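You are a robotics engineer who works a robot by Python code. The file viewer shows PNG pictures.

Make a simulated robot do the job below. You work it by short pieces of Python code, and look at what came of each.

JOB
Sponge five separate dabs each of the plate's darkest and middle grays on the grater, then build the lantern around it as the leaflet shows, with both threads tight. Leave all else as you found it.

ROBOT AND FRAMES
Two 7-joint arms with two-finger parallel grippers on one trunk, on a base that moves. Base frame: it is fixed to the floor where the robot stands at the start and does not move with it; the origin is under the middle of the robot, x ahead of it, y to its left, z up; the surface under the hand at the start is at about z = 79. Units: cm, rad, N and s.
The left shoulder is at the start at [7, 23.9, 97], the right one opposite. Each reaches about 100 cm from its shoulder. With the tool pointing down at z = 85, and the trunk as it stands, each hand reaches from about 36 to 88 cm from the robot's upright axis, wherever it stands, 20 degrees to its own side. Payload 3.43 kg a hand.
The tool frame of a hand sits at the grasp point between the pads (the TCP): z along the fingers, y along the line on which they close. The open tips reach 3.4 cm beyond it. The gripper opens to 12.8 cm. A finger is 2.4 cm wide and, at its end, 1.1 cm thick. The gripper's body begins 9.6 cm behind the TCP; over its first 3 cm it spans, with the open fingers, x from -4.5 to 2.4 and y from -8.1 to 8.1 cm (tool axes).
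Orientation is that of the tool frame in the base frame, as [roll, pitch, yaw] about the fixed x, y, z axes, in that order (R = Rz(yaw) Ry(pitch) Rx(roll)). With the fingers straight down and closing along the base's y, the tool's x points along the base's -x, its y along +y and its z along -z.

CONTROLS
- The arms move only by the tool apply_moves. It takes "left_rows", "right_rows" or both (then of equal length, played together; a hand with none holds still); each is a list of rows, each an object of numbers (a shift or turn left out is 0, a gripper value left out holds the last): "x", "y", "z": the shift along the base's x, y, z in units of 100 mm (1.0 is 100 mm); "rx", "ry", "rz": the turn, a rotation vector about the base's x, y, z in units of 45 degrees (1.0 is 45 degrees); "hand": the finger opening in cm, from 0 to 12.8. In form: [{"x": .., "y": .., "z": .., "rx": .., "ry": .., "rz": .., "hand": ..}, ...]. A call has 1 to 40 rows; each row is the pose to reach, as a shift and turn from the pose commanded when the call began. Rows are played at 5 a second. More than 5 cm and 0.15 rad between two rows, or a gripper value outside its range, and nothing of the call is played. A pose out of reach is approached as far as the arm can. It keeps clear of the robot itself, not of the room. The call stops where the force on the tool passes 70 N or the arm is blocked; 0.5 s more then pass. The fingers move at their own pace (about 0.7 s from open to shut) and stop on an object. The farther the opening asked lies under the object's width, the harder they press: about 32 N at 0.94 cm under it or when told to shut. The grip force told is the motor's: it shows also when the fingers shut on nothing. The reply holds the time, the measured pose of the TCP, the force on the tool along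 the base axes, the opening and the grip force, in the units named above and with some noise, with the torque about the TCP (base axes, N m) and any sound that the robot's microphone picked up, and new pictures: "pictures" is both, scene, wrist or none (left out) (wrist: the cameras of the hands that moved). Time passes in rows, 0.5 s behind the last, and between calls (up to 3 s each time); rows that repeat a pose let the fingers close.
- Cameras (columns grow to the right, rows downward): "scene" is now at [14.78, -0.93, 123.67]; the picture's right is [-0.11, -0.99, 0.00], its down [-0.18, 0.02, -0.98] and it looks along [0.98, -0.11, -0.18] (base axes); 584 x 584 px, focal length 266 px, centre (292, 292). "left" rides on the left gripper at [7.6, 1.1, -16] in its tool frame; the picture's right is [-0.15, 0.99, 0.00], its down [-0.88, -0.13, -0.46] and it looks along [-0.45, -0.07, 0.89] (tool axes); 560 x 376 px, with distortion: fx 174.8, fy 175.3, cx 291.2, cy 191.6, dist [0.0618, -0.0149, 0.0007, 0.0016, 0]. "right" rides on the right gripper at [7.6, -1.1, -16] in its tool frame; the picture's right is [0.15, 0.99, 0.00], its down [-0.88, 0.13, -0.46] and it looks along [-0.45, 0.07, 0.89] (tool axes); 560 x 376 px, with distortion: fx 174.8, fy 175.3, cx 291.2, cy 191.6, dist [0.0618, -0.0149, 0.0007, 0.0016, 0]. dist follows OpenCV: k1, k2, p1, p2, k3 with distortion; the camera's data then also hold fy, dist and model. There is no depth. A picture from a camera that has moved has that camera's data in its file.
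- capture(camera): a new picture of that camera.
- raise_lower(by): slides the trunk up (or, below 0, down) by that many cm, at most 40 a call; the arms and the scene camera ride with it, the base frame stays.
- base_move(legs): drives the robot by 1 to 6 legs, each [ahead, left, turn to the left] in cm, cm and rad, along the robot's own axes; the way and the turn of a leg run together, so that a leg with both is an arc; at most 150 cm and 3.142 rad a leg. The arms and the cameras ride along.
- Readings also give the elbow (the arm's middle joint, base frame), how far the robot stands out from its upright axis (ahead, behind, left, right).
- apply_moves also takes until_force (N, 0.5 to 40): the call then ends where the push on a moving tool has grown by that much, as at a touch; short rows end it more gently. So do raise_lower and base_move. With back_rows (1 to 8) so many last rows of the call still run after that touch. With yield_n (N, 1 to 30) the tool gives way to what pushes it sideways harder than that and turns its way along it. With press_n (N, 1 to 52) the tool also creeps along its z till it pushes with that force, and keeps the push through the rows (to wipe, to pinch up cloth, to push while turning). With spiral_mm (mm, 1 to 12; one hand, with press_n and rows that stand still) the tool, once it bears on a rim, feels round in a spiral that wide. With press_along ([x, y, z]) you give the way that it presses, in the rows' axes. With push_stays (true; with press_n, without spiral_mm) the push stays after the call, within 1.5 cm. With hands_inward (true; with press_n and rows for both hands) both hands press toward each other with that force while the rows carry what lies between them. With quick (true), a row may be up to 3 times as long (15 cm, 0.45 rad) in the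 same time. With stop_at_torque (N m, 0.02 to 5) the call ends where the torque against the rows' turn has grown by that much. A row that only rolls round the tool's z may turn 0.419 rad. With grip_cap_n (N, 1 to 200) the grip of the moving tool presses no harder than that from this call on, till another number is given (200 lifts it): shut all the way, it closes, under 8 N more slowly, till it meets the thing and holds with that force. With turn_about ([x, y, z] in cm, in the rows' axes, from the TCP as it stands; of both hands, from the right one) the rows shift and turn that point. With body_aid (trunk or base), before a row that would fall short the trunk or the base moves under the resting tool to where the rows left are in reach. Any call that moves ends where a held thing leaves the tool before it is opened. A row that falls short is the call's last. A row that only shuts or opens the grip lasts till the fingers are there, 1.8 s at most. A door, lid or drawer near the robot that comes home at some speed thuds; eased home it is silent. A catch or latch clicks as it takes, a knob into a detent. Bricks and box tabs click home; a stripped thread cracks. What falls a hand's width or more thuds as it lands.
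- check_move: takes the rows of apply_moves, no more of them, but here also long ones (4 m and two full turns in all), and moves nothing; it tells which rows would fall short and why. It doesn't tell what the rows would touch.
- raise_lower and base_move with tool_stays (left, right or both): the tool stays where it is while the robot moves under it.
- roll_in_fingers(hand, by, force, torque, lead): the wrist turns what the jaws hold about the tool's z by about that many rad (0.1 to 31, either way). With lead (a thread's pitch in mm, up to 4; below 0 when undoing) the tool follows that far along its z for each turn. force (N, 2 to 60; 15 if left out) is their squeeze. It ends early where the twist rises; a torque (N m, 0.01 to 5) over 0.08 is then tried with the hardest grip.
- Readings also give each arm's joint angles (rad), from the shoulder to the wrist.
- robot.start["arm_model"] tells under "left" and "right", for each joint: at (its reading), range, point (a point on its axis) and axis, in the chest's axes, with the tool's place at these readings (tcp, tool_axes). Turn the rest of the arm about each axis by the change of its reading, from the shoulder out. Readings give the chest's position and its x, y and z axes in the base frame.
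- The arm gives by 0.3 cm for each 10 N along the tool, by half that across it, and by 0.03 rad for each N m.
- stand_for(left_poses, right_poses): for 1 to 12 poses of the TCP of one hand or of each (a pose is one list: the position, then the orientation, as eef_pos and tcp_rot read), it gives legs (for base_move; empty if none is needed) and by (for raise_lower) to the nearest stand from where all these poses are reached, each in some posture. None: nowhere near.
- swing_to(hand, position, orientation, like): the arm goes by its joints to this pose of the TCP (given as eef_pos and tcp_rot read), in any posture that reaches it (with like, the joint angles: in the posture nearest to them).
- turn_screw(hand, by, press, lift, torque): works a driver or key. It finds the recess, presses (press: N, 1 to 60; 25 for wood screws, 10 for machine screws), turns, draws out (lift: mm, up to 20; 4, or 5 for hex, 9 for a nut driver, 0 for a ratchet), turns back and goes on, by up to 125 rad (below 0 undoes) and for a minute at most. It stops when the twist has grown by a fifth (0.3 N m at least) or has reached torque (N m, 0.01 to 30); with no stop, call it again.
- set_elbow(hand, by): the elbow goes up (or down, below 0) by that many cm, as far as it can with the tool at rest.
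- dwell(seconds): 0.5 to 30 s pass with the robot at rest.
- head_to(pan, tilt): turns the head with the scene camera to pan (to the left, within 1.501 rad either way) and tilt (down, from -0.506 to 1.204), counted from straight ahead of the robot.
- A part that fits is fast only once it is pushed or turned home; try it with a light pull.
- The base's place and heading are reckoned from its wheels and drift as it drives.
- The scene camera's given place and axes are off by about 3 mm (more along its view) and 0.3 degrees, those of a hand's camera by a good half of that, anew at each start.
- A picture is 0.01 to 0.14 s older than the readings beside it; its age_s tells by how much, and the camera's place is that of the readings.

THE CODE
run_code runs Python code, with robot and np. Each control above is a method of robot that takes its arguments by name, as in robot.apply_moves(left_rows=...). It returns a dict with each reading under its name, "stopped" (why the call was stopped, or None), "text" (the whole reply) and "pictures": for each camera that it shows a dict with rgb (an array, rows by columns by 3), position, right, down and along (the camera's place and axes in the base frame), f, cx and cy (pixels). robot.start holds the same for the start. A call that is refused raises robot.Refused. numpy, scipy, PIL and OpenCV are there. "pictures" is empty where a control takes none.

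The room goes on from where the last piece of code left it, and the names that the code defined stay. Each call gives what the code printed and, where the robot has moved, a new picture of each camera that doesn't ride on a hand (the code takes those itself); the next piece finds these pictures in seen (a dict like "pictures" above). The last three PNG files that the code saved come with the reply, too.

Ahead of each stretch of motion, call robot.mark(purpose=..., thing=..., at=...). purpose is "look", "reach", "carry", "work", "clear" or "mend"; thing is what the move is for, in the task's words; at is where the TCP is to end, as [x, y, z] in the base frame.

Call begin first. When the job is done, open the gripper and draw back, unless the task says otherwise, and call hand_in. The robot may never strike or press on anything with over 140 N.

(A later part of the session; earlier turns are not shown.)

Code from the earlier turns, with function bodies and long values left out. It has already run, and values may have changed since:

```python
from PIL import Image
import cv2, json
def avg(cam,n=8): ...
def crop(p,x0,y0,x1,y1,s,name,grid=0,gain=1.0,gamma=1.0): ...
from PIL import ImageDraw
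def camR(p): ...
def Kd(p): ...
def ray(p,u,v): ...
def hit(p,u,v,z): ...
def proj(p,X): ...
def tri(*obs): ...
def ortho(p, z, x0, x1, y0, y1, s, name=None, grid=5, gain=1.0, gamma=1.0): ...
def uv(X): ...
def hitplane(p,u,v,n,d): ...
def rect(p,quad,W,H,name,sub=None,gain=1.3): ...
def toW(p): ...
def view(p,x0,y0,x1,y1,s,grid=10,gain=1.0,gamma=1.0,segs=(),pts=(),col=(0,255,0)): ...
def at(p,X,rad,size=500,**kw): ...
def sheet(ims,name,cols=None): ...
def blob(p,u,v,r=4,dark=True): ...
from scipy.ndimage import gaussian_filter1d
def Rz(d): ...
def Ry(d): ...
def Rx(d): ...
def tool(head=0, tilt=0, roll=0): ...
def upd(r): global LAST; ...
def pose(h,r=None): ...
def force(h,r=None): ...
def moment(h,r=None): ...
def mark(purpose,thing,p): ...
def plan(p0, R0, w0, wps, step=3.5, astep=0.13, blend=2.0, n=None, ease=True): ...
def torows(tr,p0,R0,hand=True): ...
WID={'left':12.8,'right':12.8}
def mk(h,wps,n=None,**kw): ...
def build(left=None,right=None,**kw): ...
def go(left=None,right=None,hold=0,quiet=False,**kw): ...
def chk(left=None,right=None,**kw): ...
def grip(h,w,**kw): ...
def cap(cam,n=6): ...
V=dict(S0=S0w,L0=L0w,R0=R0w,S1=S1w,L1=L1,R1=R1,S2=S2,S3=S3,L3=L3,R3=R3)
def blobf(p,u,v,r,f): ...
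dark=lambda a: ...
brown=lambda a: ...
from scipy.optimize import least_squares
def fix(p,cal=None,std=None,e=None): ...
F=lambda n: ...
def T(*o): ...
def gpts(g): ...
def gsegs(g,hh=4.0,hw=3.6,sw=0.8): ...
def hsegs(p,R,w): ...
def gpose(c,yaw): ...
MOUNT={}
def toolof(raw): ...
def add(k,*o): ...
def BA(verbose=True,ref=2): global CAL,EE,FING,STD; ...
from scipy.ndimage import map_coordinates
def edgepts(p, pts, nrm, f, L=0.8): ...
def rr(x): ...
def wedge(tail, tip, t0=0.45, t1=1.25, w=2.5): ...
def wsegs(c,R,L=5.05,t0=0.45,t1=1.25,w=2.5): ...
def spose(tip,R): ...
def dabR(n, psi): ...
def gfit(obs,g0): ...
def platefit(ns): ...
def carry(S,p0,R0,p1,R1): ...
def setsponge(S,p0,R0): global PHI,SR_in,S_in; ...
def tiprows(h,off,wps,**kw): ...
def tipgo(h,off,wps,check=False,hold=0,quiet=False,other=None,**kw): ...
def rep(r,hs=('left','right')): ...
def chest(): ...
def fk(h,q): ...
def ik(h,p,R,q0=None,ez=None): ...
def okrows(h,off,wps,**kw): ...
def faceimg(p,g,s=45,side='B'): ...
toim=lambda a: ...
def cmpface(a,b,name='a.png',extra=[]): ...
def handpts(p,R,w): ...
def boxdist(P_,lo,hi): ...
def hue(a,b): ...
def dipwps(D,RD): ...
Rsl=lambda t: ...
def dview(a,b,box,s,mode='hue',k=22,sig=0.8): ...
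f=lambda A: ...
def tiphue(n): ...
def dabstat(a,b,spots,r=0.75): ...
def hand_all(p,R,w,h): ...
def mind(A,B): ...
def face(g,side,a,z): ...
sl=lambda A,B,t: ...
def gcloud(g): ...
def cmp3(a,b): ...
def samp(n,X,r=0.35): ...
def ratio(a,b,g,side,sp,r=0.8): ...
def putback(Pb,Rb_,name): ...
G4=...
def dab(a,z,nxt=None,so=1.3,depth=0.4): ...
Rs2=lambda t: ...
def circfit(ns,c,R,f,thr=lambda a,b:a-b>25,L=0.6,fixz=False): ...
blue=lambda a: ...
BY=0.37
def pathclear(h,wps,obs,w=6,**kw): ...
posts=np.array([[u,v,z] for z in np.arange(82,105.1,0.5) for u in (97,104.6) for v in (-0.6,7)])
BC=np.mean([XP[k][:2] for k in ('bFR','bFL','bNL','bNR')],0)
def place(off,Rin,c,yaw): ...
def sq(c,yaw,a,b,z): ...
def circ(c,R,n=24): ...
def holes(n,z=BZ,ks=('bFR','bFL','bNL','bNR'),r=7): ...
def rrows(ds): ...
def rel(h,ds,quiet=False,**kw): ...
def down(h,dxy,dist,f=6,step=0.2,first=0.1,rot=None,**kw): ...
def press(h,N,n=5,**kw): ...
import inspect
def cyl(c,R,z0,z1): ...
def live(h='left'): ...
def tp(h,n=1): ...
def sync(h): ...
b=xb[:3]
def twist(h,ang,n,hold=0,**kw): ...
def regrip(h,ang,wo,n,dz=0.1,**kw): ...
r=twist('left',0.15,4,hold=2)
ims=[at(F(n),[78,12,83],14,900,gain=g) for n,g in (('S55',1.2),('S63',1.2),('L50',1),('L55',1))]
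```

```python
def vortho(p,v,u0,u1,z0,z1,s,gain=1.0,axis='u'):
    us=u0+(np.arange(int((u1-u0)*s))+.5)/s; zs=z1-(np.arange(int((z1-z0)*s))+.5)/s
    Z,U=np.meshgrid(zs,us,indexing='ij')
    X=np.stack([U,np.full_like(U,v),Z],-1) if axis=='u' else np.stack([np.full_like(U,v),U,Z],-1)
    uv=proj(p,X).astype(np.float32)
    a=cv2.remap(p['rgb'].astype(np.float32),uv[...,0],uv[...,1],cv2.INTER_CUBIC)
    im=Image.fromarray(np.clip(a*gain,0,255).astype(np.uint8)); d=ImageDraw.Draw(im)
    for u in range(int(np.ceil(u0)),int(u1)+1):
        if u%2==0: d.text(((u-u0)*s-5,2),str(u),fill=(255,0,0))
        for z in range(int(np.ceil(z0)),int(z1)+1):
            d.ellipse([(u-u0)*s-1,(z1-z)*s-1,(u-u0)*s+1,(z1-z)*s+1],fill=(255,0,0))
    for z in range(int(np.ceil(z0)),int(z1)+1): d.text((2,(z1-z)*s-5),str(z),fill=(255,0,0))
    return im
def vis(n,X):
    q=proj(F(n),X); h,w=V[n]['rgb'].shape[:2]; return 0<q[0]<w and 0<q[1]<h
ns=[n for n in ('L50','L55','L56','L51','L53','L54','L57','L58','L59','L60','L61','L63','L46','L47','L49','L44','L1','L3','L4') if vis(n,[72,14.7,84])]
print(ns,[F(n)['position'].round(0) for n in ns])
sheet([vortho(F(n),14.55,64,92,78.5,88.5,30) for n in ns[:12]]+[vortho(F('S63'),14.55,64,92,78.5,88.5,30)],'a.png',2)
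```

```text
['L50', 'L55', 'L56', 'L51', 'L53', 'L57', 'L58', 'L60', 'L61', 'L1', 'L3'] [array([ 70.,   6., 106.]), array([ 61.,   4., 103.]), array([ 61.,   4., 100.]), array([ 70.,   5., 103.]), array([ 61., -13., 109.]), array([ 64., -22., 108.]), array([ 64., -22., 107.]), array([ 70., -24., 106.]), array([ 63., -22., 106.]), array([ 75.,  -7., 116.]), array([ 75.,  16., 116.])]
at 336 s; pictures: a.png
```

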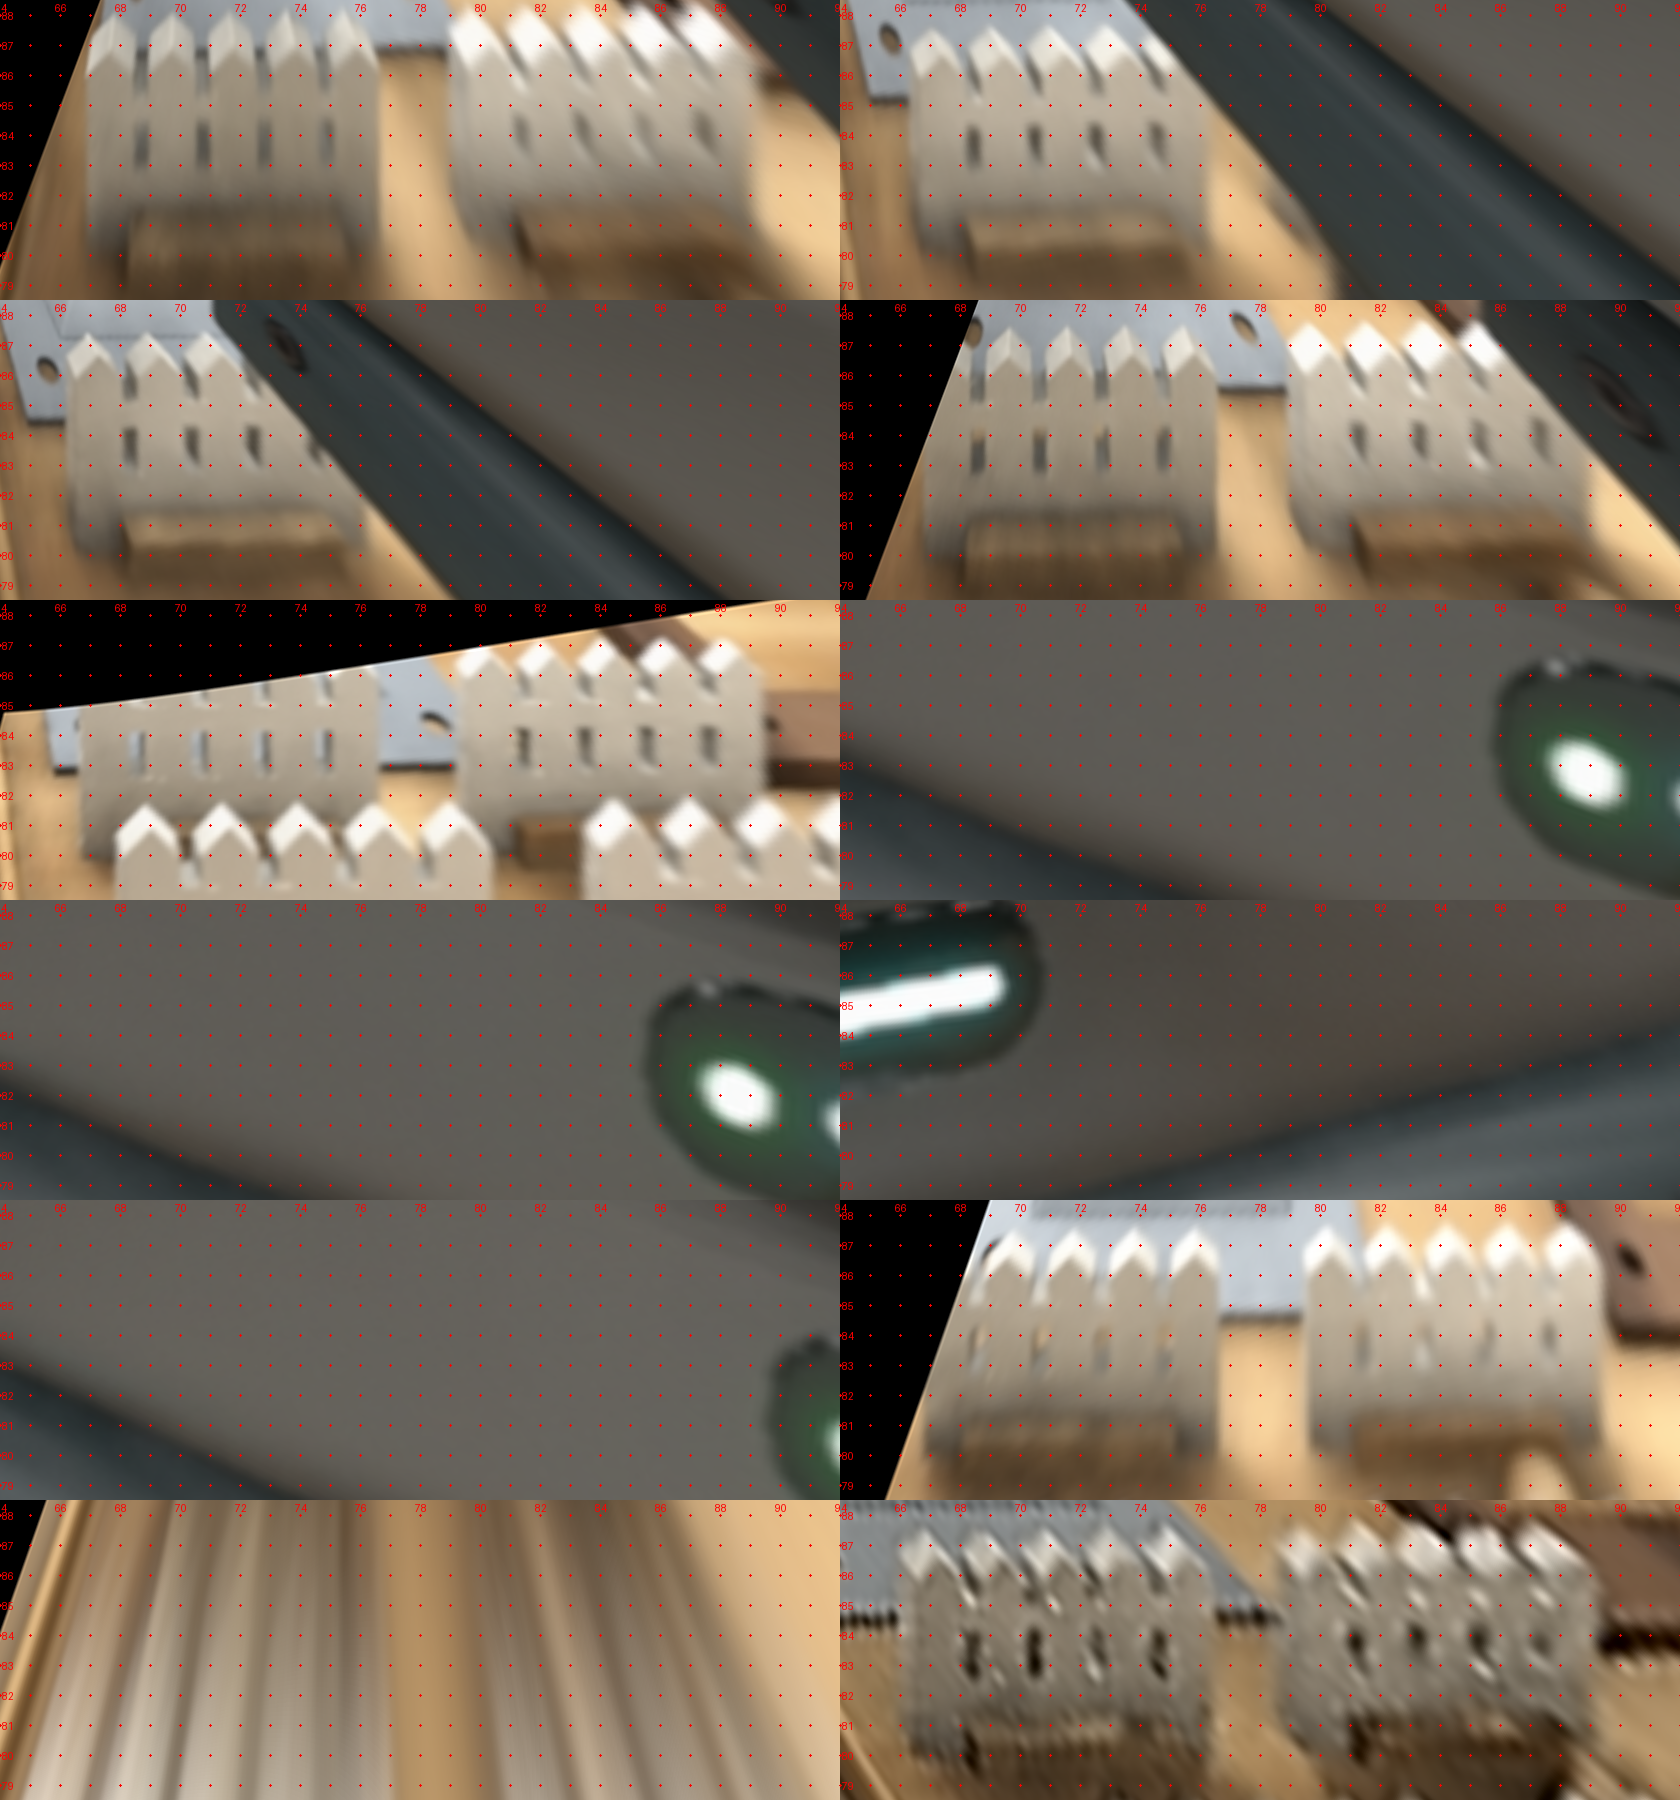

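```python
FG=dict(L=9.9,H=7.05,t=0.5,pw=1.6,sh=0.75)
def foutline(g=FG):
    L,H,pw,sh=g['L'],g['H'],g['pw'],g['sh']; cs=np.linspace(-(L-pw)/2,(L-pw)/2,5)
    S=[((-L/2,0),(-L/2,H-sh),'e-'),((L/2,0),(L/2,H-sh),'e+'),((-L/2,0),(L/2,0),'b')]
    for c in cs: S+=[((c-pw/2,H-sh),(c,H),'r'),((c,H),(c+pw/2,H-sh),'r')]
    return S,cs
def fsegs(o,R,g=FG,cam=None,kinds=None):
    # fence frame: x along, y across, z up, origin bottom middle
    S,cs=foutline(g); out=[]; s=1 if cam is None else np.sign((R.T@(cam-o))[1])
    for a,b,k in S:
        for sy in (-1,1):
            if k=='b' and sy!=s: continue
            if k[0]=='e' and cam is not None and sy!=s:
                cx=(R.T@(cam-o))[0]
                if not (abs(cx)>g['L']/2 and np.sign(cx)==(1 if k=='e+' else -1)): continue
            if kinds and k[0] not in kinds: continue
            out.append([o+R@[a[0],sy*g['t']/2,a[1]],o+R@[b[0],sy*g['t']/2,b[1]]])
    return out
def efit(views,segf,x0,sig,rng=(2.5,1.5,1.2),mask=None,ds=0.25,verbose=True,thr=2.0):
    # generic fit of model edges to the strongest colour gradient nearby
    x=np.array(x0,float); x0=x.copy(); sig=np.array(sig,float)
    def samp(x,p,ns=None):
        S=segf(x,p); ns=ns or [max(1,int(np.linalg.norm(b-a)/ds)) for a,b in S]
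        P=[];D=[]
        for (a,b),n in zip(S,ns):
            t=(np.arange(n)+1)/(n+1); P.append(a+np.outer(t,b-a)); D.append(np.tile((b-a)/np.linalg.norm(b-a),(n,1)))
        return np.vstack(P),np.vstack(D),ns
    for rg in rng:
        obs=[]
        for p in views:
            P,D,ns=samp(x,p); q=proj(p,P); d=proj(p,P+0.05*D)-q; nn=np.linalg.norm(d,axis=1); n=np.c_[-d[:,1],d[:,0]]/np.maximum(nn,1e-9)[:,None]
            h,w=p['rgb'].shape[:2]; ok=(q[:,0]>4)&(q[:,0]<w-5)&(q[:,1]>4)&(q[:,1]<h-5)&(nn>0.08)
            if mask: ok&=mask(p,P,q)
            t=np.arange(-rg-1.5,rg+1.51,0.1); U=q[:,None,:]+t[None,:,None]*n[:,None,:]
            G=np.sqrt(sum(gaussian_filter1d(map_coordinates(p['rgb'][...,c].astype(float),[U[...,1],U[...,0]],order=1,mode='nearest'),4,axis=1,order=1)**2 for c in range(3)))*10
            Gi=G[:,15:-15]; i=Gi.argmax(1); ok&=(i>0)&(i<Gi.shape[1]-1)&(Gi.max(1)>thr)
            obs.append((p,ns,ok,q+t[15:-15][i][:,None]*n,n,np.clip(Gi.max(1)/20,0.2,1)))
        def rr(y):
            r=[]
            for p,ns,ok,e,n,wt in obs:
                try: q=proj(p,samp(y,p,ns)[0]); r.append((((q-e)*n).sum(1)*wt)[ok])
                except ValueError: r.append(np.zeros(ok.sum()))
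            return np.r_[np.concatenate(r),0.3*(y-x0)/sig]
        s=least_squares(rr,x,loss='soft_l1',f_scale=0.3,x_scale=sig); x=s.x
    if verbose: print('fit',x.round(3),'res %.2f'%np.median(np.abs(s.fun)),[int(o[2].sum()) for o in obs])
    return x
def handmask(p,P,q):
    # False where the own hand hides the point
    if p['cam']=='scene': return np.ones(len(P),bool)
    h=p['cam']; o,R=toolof(p); w=p[h+'_w']; c=R.T@(p['position']-o); X=(P-o)@R; ok=np.ones(len(P),bool)
    t=np.linspace(0.05,0.98,70)[None,:,None]; Y=c+t*(X[:,None,:]-c); x,y,z=Y[...,0],np.abs(Y[...,1]),Y[...,2]
    fin=(np.abs(x)<1.5)&(y>w/2-0.15)&(y<w/2+np.where(z>1.2,1.4,2.3))&(z<3.55)&(z>-10)
    body=(x>-4.7)&(x<2.7)&(y<8.3)&(z<-9.3)&(z>-15)
    return ~(fin|body).any(1)
FP={}
for k,(u,v) in dict(A=(71.65,9.5),B=(71.65,14.7),C=(84.45,9.5),D=(84.45,14.7)).items():
    ns=['L50','L51','L53','L1','L3','S63']+(['L55'] if k in 'AB' else [])
    sf=lambda x,p:fsegs(np.r_[x[0],x[1],79.55],Rz(x[2]),dict(FG,H=x[3],t=x[4],L=x[5]),p['position'],'r')
    x=efit([F(n) for n in ns],sf,[u,v,0,7.05,0.5,9.9],[0.5,0.5,2,0.3,0.2,0.2],mask=handmask); FP[k]=x
ims=[]
for n in ('L50','L3','L1','S63'):
    p=F(n); ims.append(at(p,[78,12,84],12.5,900,segs=sum([fsegs(np.r_[x[0],x[1],79.55],Rz(x[2]),dict(FG,H=x[3],t=x[4],L=x[5]),p['position']) for x in FP.values()],[])))
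sheet(ims,'a.png',2)
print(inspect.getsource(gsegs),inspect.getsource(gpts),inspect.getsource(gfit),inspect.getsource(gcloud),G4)
```

```text
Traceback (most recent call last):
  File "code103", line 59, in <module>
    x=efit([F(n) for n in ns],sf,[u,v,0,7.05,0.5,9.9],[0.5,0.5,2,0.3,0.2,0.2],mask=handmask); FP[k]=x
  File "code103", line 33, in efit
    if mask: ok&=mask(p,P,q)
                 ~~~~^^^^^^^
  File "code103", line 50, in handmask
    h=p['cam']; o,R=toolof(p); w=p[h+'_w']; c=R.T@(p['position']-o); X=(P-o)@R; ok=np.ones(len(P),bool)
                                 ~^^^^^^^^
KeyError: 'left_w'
at 336 s; pictures: none, as the robot has not moved
```

```python
for n in V:
    for h in ('left','right'): V[n].setdefault(h+'_w',12.8)
FP={}
for k,(u,v) in dict(A=(71.65,9.5),B=(71.65,14.7),C=(84.45,9.5),D=(84.45,14.7)).items():
    ns=['L50','L51','L53','L1','L3','S63']+(['L55'] if k in 'AB' else [])
    sf=lambda x,p:fsegs(np.r_[x[0],x[1],79.55],Rz(x[2]),dict(FG,H=x[3],t=x[4],L=x[5]),p['position'],'r')
    x=efit([F(n) for n in ns],sf,[u,v,0,7.05,0.5,9.9],[0.5,0.5,2,0.3,0.2,0.2],mask=handmask); FP[k]=x
ims=[]
for n in ('L50','L3','L1','S63'):
    p=F(n); ims.append(at(p,[78,12,84],12.5,900,segs=sum([fsegs(np.r_[x[0],x[1],79.55],Rz(x[2]),dict(FG,H=x[3],t=x[4],L=x[5]),p['position']) for x in FP.values()],[])))
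sheet(ims,'a.png',2)
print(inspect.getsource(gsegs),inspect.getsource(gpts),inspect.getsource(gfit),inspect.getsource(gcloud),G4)
```

```text
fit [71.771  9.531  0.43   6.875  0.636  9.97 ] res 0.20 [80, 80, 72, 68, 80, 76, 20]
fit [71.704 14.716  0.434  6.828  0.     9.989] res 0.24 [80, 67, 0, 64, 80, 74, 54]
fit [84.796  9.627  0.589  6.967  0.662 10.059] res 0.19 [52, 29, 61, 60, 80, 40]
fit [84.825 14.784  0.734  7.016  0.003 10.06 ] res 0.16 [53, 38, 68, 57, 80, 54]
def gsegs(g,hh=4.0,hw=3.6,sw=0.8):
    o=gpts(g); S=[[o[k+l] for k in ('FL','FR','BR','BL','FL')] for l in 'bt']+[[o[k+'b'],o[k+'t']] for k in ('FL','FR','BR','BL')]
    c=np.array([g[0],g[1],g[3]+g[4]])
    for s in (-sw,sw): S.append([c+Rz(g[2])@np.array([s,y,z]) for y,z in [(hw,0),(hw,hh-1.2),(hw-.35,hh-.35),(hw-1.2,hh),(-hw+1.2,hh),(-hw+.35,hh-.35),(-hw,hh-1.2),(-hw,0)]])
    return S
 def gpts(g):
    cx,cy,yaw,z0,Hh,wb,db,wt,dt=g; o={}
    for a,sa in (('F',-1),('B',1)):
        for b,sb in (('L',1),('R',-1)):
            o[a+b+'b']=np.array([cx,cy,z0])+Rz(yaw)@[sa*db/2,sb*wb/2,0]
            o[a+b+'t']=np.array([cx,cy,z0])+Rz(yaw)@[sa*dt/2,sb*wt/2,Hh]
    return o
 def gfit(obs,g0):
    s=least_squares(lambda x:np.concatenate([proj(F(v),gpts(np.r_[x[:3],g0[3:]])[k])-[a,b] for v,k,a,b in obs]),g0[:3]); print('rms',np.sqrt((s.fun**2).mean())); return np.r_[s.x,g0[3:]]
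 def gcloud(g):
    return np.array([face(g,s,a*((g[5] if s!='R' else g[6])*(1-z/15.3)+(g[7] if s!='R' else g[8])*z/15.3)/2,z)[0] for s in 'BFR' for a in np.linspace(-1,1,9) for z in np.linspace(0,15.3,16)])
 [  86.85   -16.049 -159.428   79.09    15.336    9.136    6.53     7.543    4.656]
at 336 s; pictures: a.png
```

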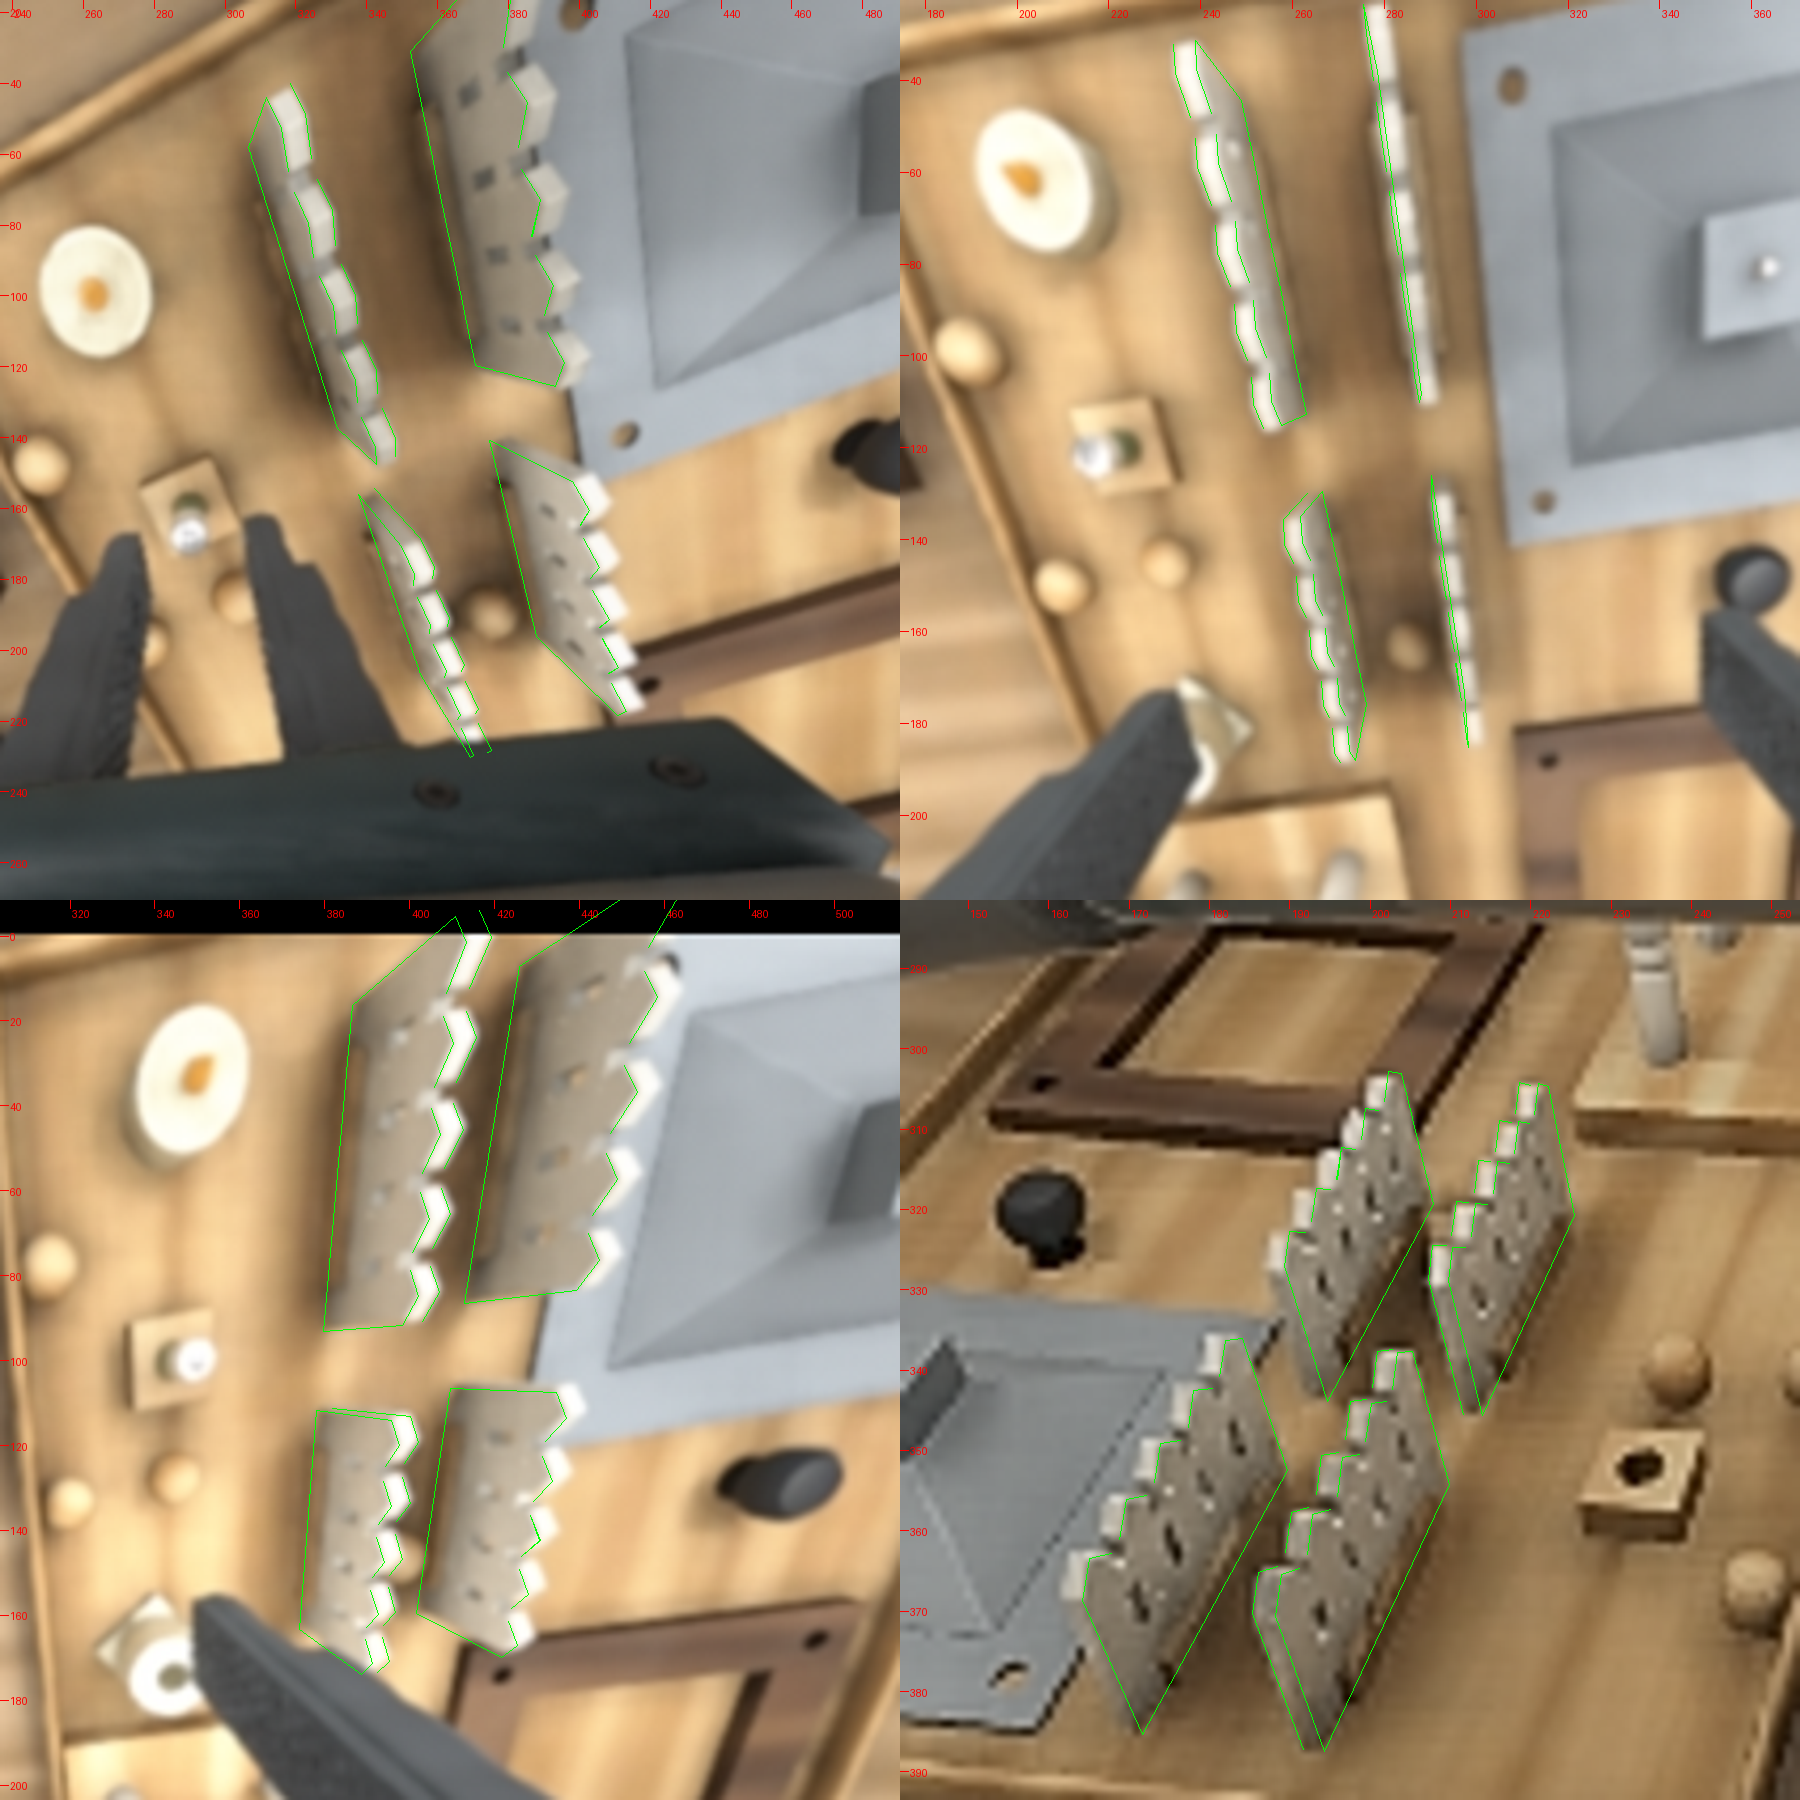

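```python
FG=dict(L=10.0,H=6.95,t=0.6,pw=1.6,sh=0.75)
for k,(u,v) in dict(A=(71.77,9.53),B=(71.7,15.0),C=(84.8,9.63),D=(84.8,15.08)).items():
    ns=['L50','L51','L53','L1','L3','S63']+(['L55'] if k in 'AB' else [])
    FP[k]=efit([F(n) for n in ns],lambda x,p:fsegs(np.r_[x[0],x[1],79.55],Rz(x[2]),FG,p['position'],'r'),[u,v,0.4],[0.5,0.5,2],mask=handmask,rng=(1.5,1.2))
def segcloud(S,ds=0.4):
    return np.vstack([np.linspace(a,b,max(2,int(np.linalg.norm(np.array(b)-a)/ds))) for s in S for a,b in zip(s[:-1],s[1:])])
def gfull(g):
    o=gpts(g); P=[segcloud(gsegs(g,hh=3.75))]
    for t in np.linspace(0,1,20): P.append(segcloud([[o[k+'b']*(1-t)+o[k+'t']*t for k in ('FL','FR','BR','BL','FL')]]))
    return np.vstack(P)
G5=np.r_[68.4,-16.0,180.37,81.8,G4[4:]]; GC5=gfull(G5)
def dense_hand(p,R,w,h):
    P_=[]
    for s in (-1,1):
        for x in np.linspace(-1.2,1.2,4):
            for z in np.linspace(-9.6,3.35,27):
                for y in (w/2,w/2+(1.15 if z>1.2 else 2.0)): P_.append([x,s*y,z])
    for x in np.linspace(-4.5,2.4,8):
        for y in np.linspace(-8.1,8.1,17): P_.append([x,y,-9.6])
    for x in (-4.5,2.6):
        for y in np.linspace(-8.1,8.1,17):
            for z in (-11,-12.6,-14,-15.5): P_.append([x,y,z])
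    for t in np.linspace(0,1,5): P_.append(np.array([2.6,0,-19])*(1-t)+t*(MOUNT[h][0]))
    return np.vstack([p+np.array(P_)@R.T,hand_all(p,R,w,h)])
SL={'near':(np.r_[BC[:2],0]+Rz(BY)@[-6.8,0,0],0,10),'far':(np.r_[BC[:2],0]+Rz(BY)@[6.8,0,0],0,-15),'left':(np.r_[BC[:2],0]+Rz(BY)@[0,6.8,0],-90,12),'right':(np.r_[BC[:2],0]+Rz(BY)@[0,-6.8,0],-90,-15)}
for k,(c,hd,tl) in SL.items():
  for t in (tl,tl*1.33):
    R=tool(hd+BY,t); p=c+[0,0,80.8+5.3]-R@[0,0,2.5]
    print(k,t,p.round(1),[mind(GC5,dense_hand(p+[0,0,dz],R,10.6,'left')) for dz in (0,2,4,8)],ik('left',p,R))
RG=tool(G4[2],0); tg=np.array([G4[0],G4[1],102.7])
pr,Rr=sync('right')
wr=[(pr+[-1,2,8],Rr,5),(tg+[1.5,-9,1.5],RG,8.5),(tg,RG,9.0)]
print(pathclear('right',wr,{'g':gfull(G4)},w=4)); 
pl,Rl=sync('left')
RF=tool(-90+0.4,-15); tf=np.r_[FP['C'][:2],84.85+3.6]-RF@[0,0,2.5]
wl=[(pl+[0,0,5.8],Rl,5),(np.array([71,-5,97.5]),tool(-125,-5),7),(tf+[-2,-1,4],RF,11.4),(tf,RF,11.4)]
print(tf,pathclear('left',wl,{'g':gfull(G4),'posts':posts},w=4.8))
chk(left=wl,right=wr)
```

```text
fit [71.776  9.509  0.477] res 0.25 [80, 79, 73, 67, 80, 76, 19]
fit [71.711 14.979  0.353] res 0.36 [79, 54, 0, 64, 80, 76, 54]
fit [84.8    9.631  0.516] res 0.28 [51, 30, 62, 60, 80, 40]
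fit [84.782 15.119  0.713] res 0.32 [57, 44, 67, 71, 80, 59]
near 10 [ 61.2 -16.   88.6] [2.6, 2.7, 2.9, 3.2] (array([ 1.37,  0.33, -1.33,  2.31,  1.37, -1.89,  1.91]), array([ 66.,  15., 103.]), array([ 57., -16., 112.]), np.float64(0.0))
near 13.3 [ 61.  -16.   88.5] [2.6, 2.7, 2.9, 3.2] (array([ 1.28,  0.3 , -1.26,  2.35,  1.29, -2.01,  1.91]), array([ 66.,  14., 100.]), array([ 56., -16., 112.]), np.float64(0.0))
far -15 [ 75.8 -16.   88.5] [2.6, 2.7, 2.9, 3.2] (array([ 1.66,  0.31, -1.71,  1.53,  1.91, -1.56,  1.2 ]), array([ 67.,  14., 114.]), array([ 82., -16., 111.]), np.float64(0.0))
far -19.950000000000003 [ 76.  -15.9  88.4] [2.5, 2.7, 2.8, 3.1] (array([ 1.67,  0.28, -1.74,  1.44,  2.  , -1.59,  1.13]), array([ 67.,  13., 115.]), array([ 84., -16., 111.]), np.float64(0.0))
left 12 [68.3 -8.7 88.5] [1.3, 1.7, 2.8, 3.1] (array([ 1.46,  0.68, -1.41,  2.12,  1.57, -1.48, -0.13]), array([ 60.,  29., 108.]), array([ 68.,  -4., 112.]), np.float64(0.0))
left 15.96 [68.3 -8.5 88.5] [2.2, 2.6, 2.8, 3.1] (array([ 1.44,  0.72, -1.39,  2.13,  1.58, -1.42, -0.17]), array([ 59.,  30., 107.]), array([ 68.,  -2., 111.]), np.float64(0.0))
right -15 [ 68.4 -23.4  88.5] [2.5, 2.6, 2.8, 3.1] (array([ 1.62,  0.07, -1.62,  1.74,  1.64, -1.78,  0.1 ]), array([ 68.,   4., 113.]), array([ 68., -30., 111.]), np.float64(0.0))
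right -19.950000000000003 [ 68.4 -23.7  88.4] [2.5, 2.6, 2.8, 3.1] (array([ 1.63,  0.02, -1.65,  1.68,  1.66, -1.83,  0.1 ]), array([ 68.,   2., 113.]), array([ 68., -32., 111.]), np.float64(0.0))
{'g': 1.7}
[84.804  8.984 90.865] {'g': 9.3, 'posts': 4.2}
rows [14, 14] every row is in reach
at 336 s; pictures: scene
```

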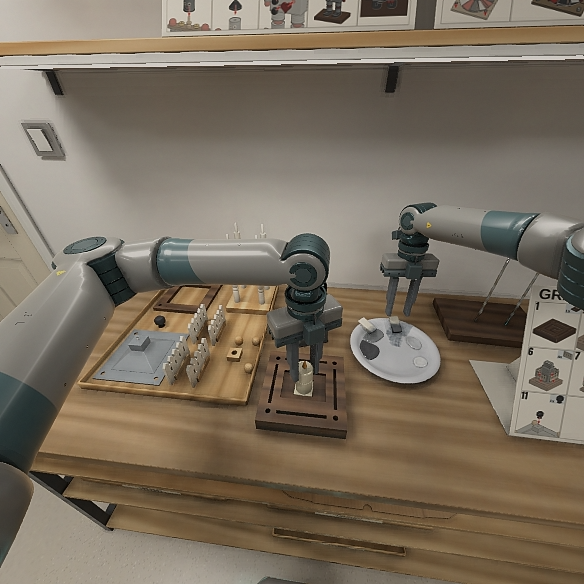

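```python
mark('clear','candle cap',pl+[0,0,6])
r=rel('left',[(0,0,0.05,{'hand':4.8}),(0,0,0.15,{'hand':4.8})],quiet=True)
pl,Rl=sync('left'); pr,Rr=sync('right'); WID['right']=4.0
wl[0]=(pl+[0,0,6.2],Rl,5)
wr=[(pr+[-1,1.5,9],Rr,5),(tg+[1.5,-10,2.2],RG,8.5),(tg,RG,9.0)]
mark('reach','grater',tg-[0,0,4])
r=go(left=wl,right=wr,blend=1.5,hold=1,grip_cap_n=200)
V['L65']=cap('left',6); V['R65']=cap('right',6); V['S65']=cap('scene',6)
p,R=toolof(V['R65']); print(p,R[:,2])
sg=gsegs(G4,hh=3.75)
sheet([at(F('R65'),[G4[0],G4[1],92],11,800,segs=sg+[[p+R@[0,0,z] for z in (0,8)]],gain=1.3),at(F('S65'),[G4[0],G4[1],92],14,800,segs=sg,gain=1.3)],'a.png')
view(F('L65'),0,0,560,376,2.5,grid=20,segs=fsegs(np.r_[FP['C'][:2],79.55],Rz(FP['C'][2]),FG,F('L65')['position'])).save('b.png')
```

```text
left t 342.3 p [84.64  8.94 91.08] z [-0.002  0.258 -0.966] xhead -89.6 F [ 0.6 -0.1 -0.5]  M [-0.03  0.01  0.01] w 11.43 g 0.1 elb [ 61.  27. 115.] q [ 1.68  0.64 -1.66  1.57  1.49 -1.76 -0.66]
right t 342.3 p [ 86.78 -16.04 102.69] z [-0.003  0.005 -1.   ] xhead -159.6 F [0.6 0.3 1. ]  M [-0.01 -0.01 -0.03] w 8.96 g 0.1 elb [ 65. -43. 126.] q [ 1.96  0.06 -1.83  1.11 -1.12  1.54  0.64]
[ 86.701 -16.126 102.8  ] [-0.003  0.001 -1.   ]
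at 342 s; pictures: scene, a.png, b.png
```

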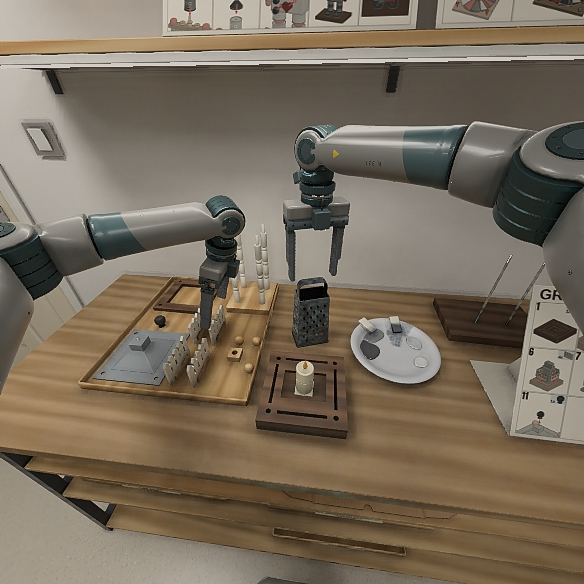

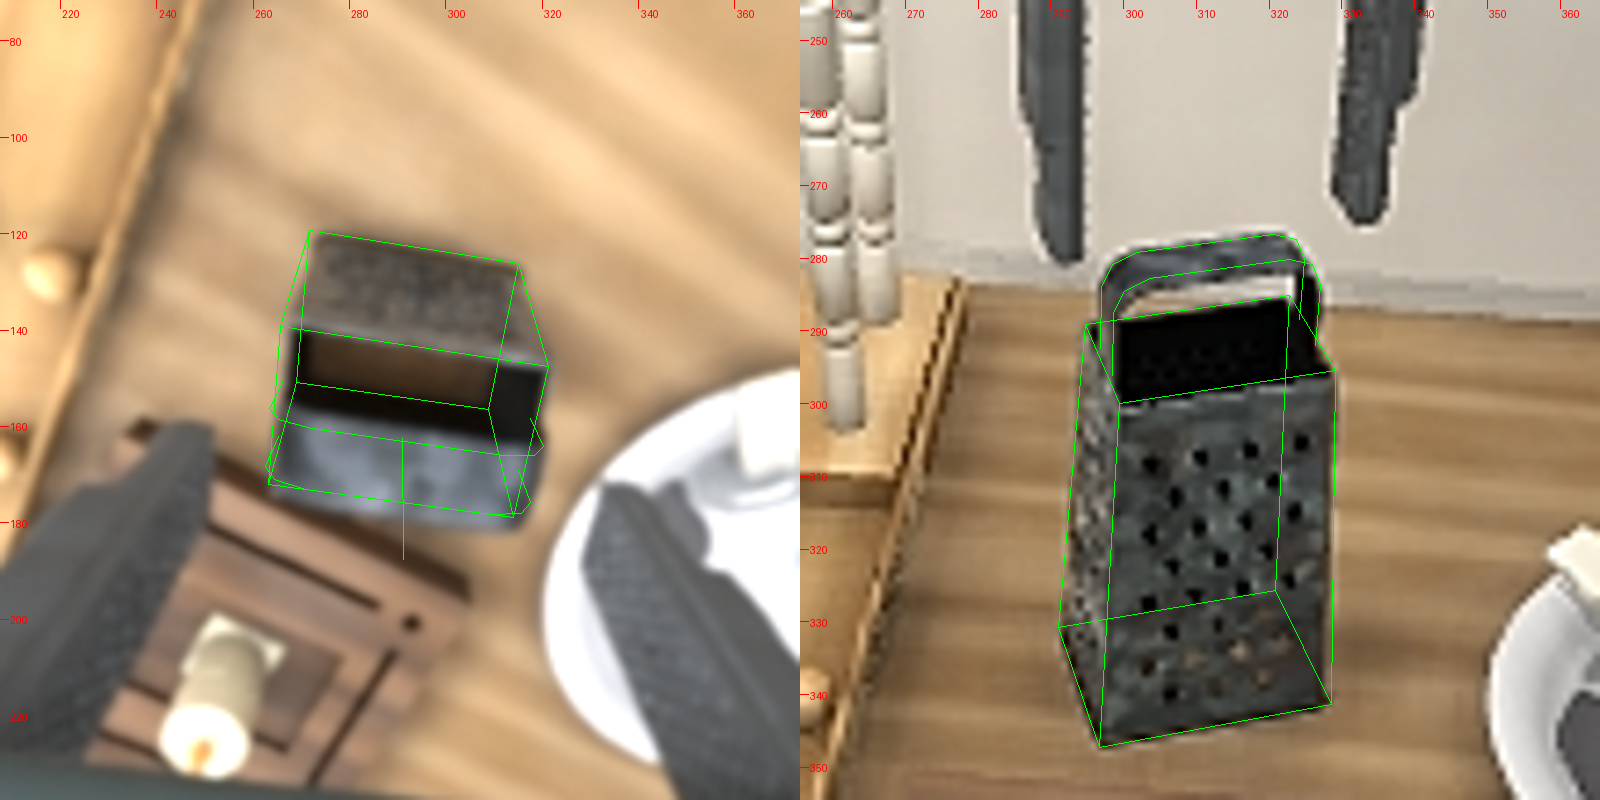

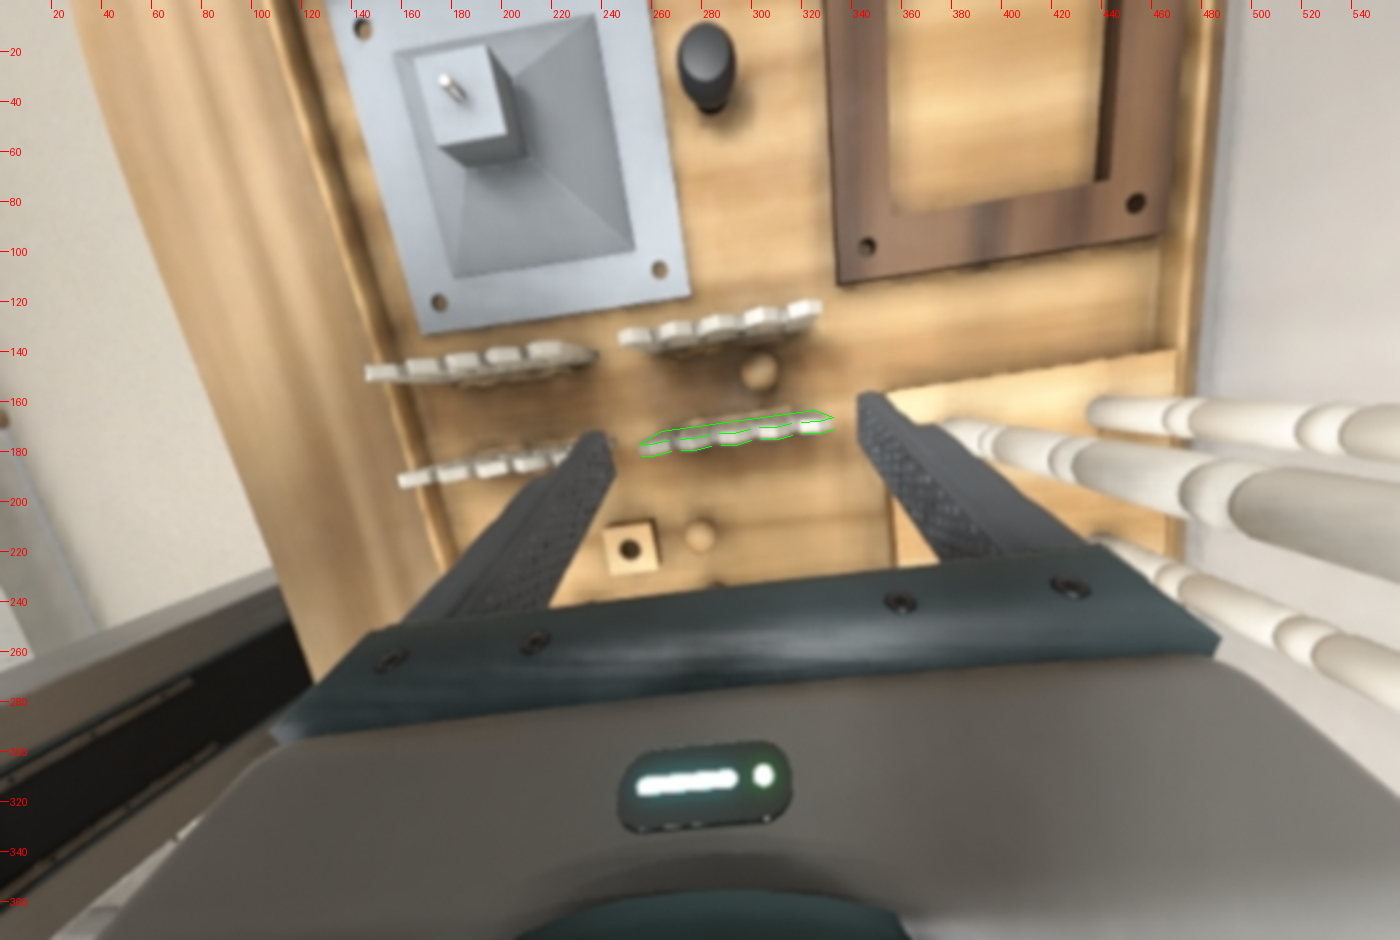

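```python
def gedges(g,cam,Rg=None,o=None):
    # visible outer edges of the grater's body; pose o,Rg or from g
    Hh,wb,db,wt,dt=g[4:]; o=np.r_[g[0],g[1],g[3]] if o is None else o; Rg=Rz(g[2]) if Rg is None else Rg
    sg=[(-1,1),(-1,-1),(1,-1),(1,1)]; B=[o+Rg@[a*db/2,b*wb/2,0] for a,b in sg]; Tt=[o+Rg@[a*dt/2,b*wt/2,Hh] for a,b in sg]
    visf=[]
    for i in range(4):
        j=(i+1)%4; n=np.cross(B[j]-B[i],Tt[i]-B[i]); n*=np.sign(n@(B[i]-o)); visf.append(n@(cam-B[i])>0)
    S=[]
    for i in range(4):
        j=(i+1)%4
        if visf[i]: S.append([B[i],B[j]])
        if visf[i]!=visf[i-1]: S.append([B[i],Tt[i]])
        if not visf[i]: S.append([Tt[i],Tt[j]])
    return S
for ns in (['S65'],['R65'],['S65','R65']):
    x=efit([F(n) for n in ns],lambda x,p:gedges(np.r_[x,G4[3:]],p['position']),G4[:3],[.3,.3,2],mask=handmask,rng=(2,1.3))
G4b=np.r_[x,G4[3:]]
p,R=toolof(V['R65']); d=np.r_[x[:2],98.7]-p; print(d)
rz=x[2]-np.degrees(np.arctan2(-R[1,0],-R[0,0])); print(rz)
ex={'rot':[0,0,rz]}
r=rel('right',[(d[0]*.6,d[1]*.6,d[2]*.3,{'rot':[0,0,rz*.6]}),(d[0],d[1],d[2]*.75,ex),(*d,dict(ex,hand=8.4)),(*d,dict(ex,hand=7.8)),(*d,dict(ex,hand=0)),(*d,ex),(*d,ex),(*d,ex)])
V['R66']=cap('right',6); V['S66']=cap('scene',6)
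x=efit([F(n) for n in ('S66','R66')],lambda x,p:gedges(np.r_[x,G4[3:]],p['position']),G4b[:3],[.3,.3,2],mask=handmask,rng=(2,1.3))
p,R=toolof(V['R66']); GOFF=R.T@(np.r_[x[:2],G4[3]]-p); GRIN=R.T@Rz(x[2]); print(p,GOFF,GRIN)
sg=gsegs(np.r_[x,G4[3:]],hh=3.75)
sheet([at(F('R66'),[G4[0],G4[1],92],11,800,segs=sg,gain=1.3),at(F('S66'),[G4[0],G4[1],92],14,800,segs=sg,gain=1.3)],'a.png')
```

```text
fit [  86.719  -16.013 -161.189] res 0.21 [225]
fit [  86.908  -16.214 -160.685] res 0.19 [103]
fit [  86.832  -16.06  -161.404] res 0.32 [223, 86]
[ 0.131  0.065 -4.1  ]
-1.8458542310382597
right t 344.6 p [ 86.82 -15.98  98.63] z [-0.003 -0.005 -1.   ] xhead -161.1 F [0.6 0.4 0.8] Fm [ 0.11  0.02 -0.22] M [-0.   -0.01 -0.02] w 7.32 g 31.9 elb [ 66. -43. 124.] q [ 1.91  0.07 -1.86  1.15 -1.16  1.48  0.69]
fit [  86.87   -15.992 -162.158] res 0.39 [220, 117]
[ 86.919 -15.992  98.511] [-0.026 -0.061 19.421] [[-1.    -0.018 -0.001]
 [-0.018  1.     0.002]
 [ 0.001  0.002 -1.   ]]
at 345 s; pictures: scene, a.png
```

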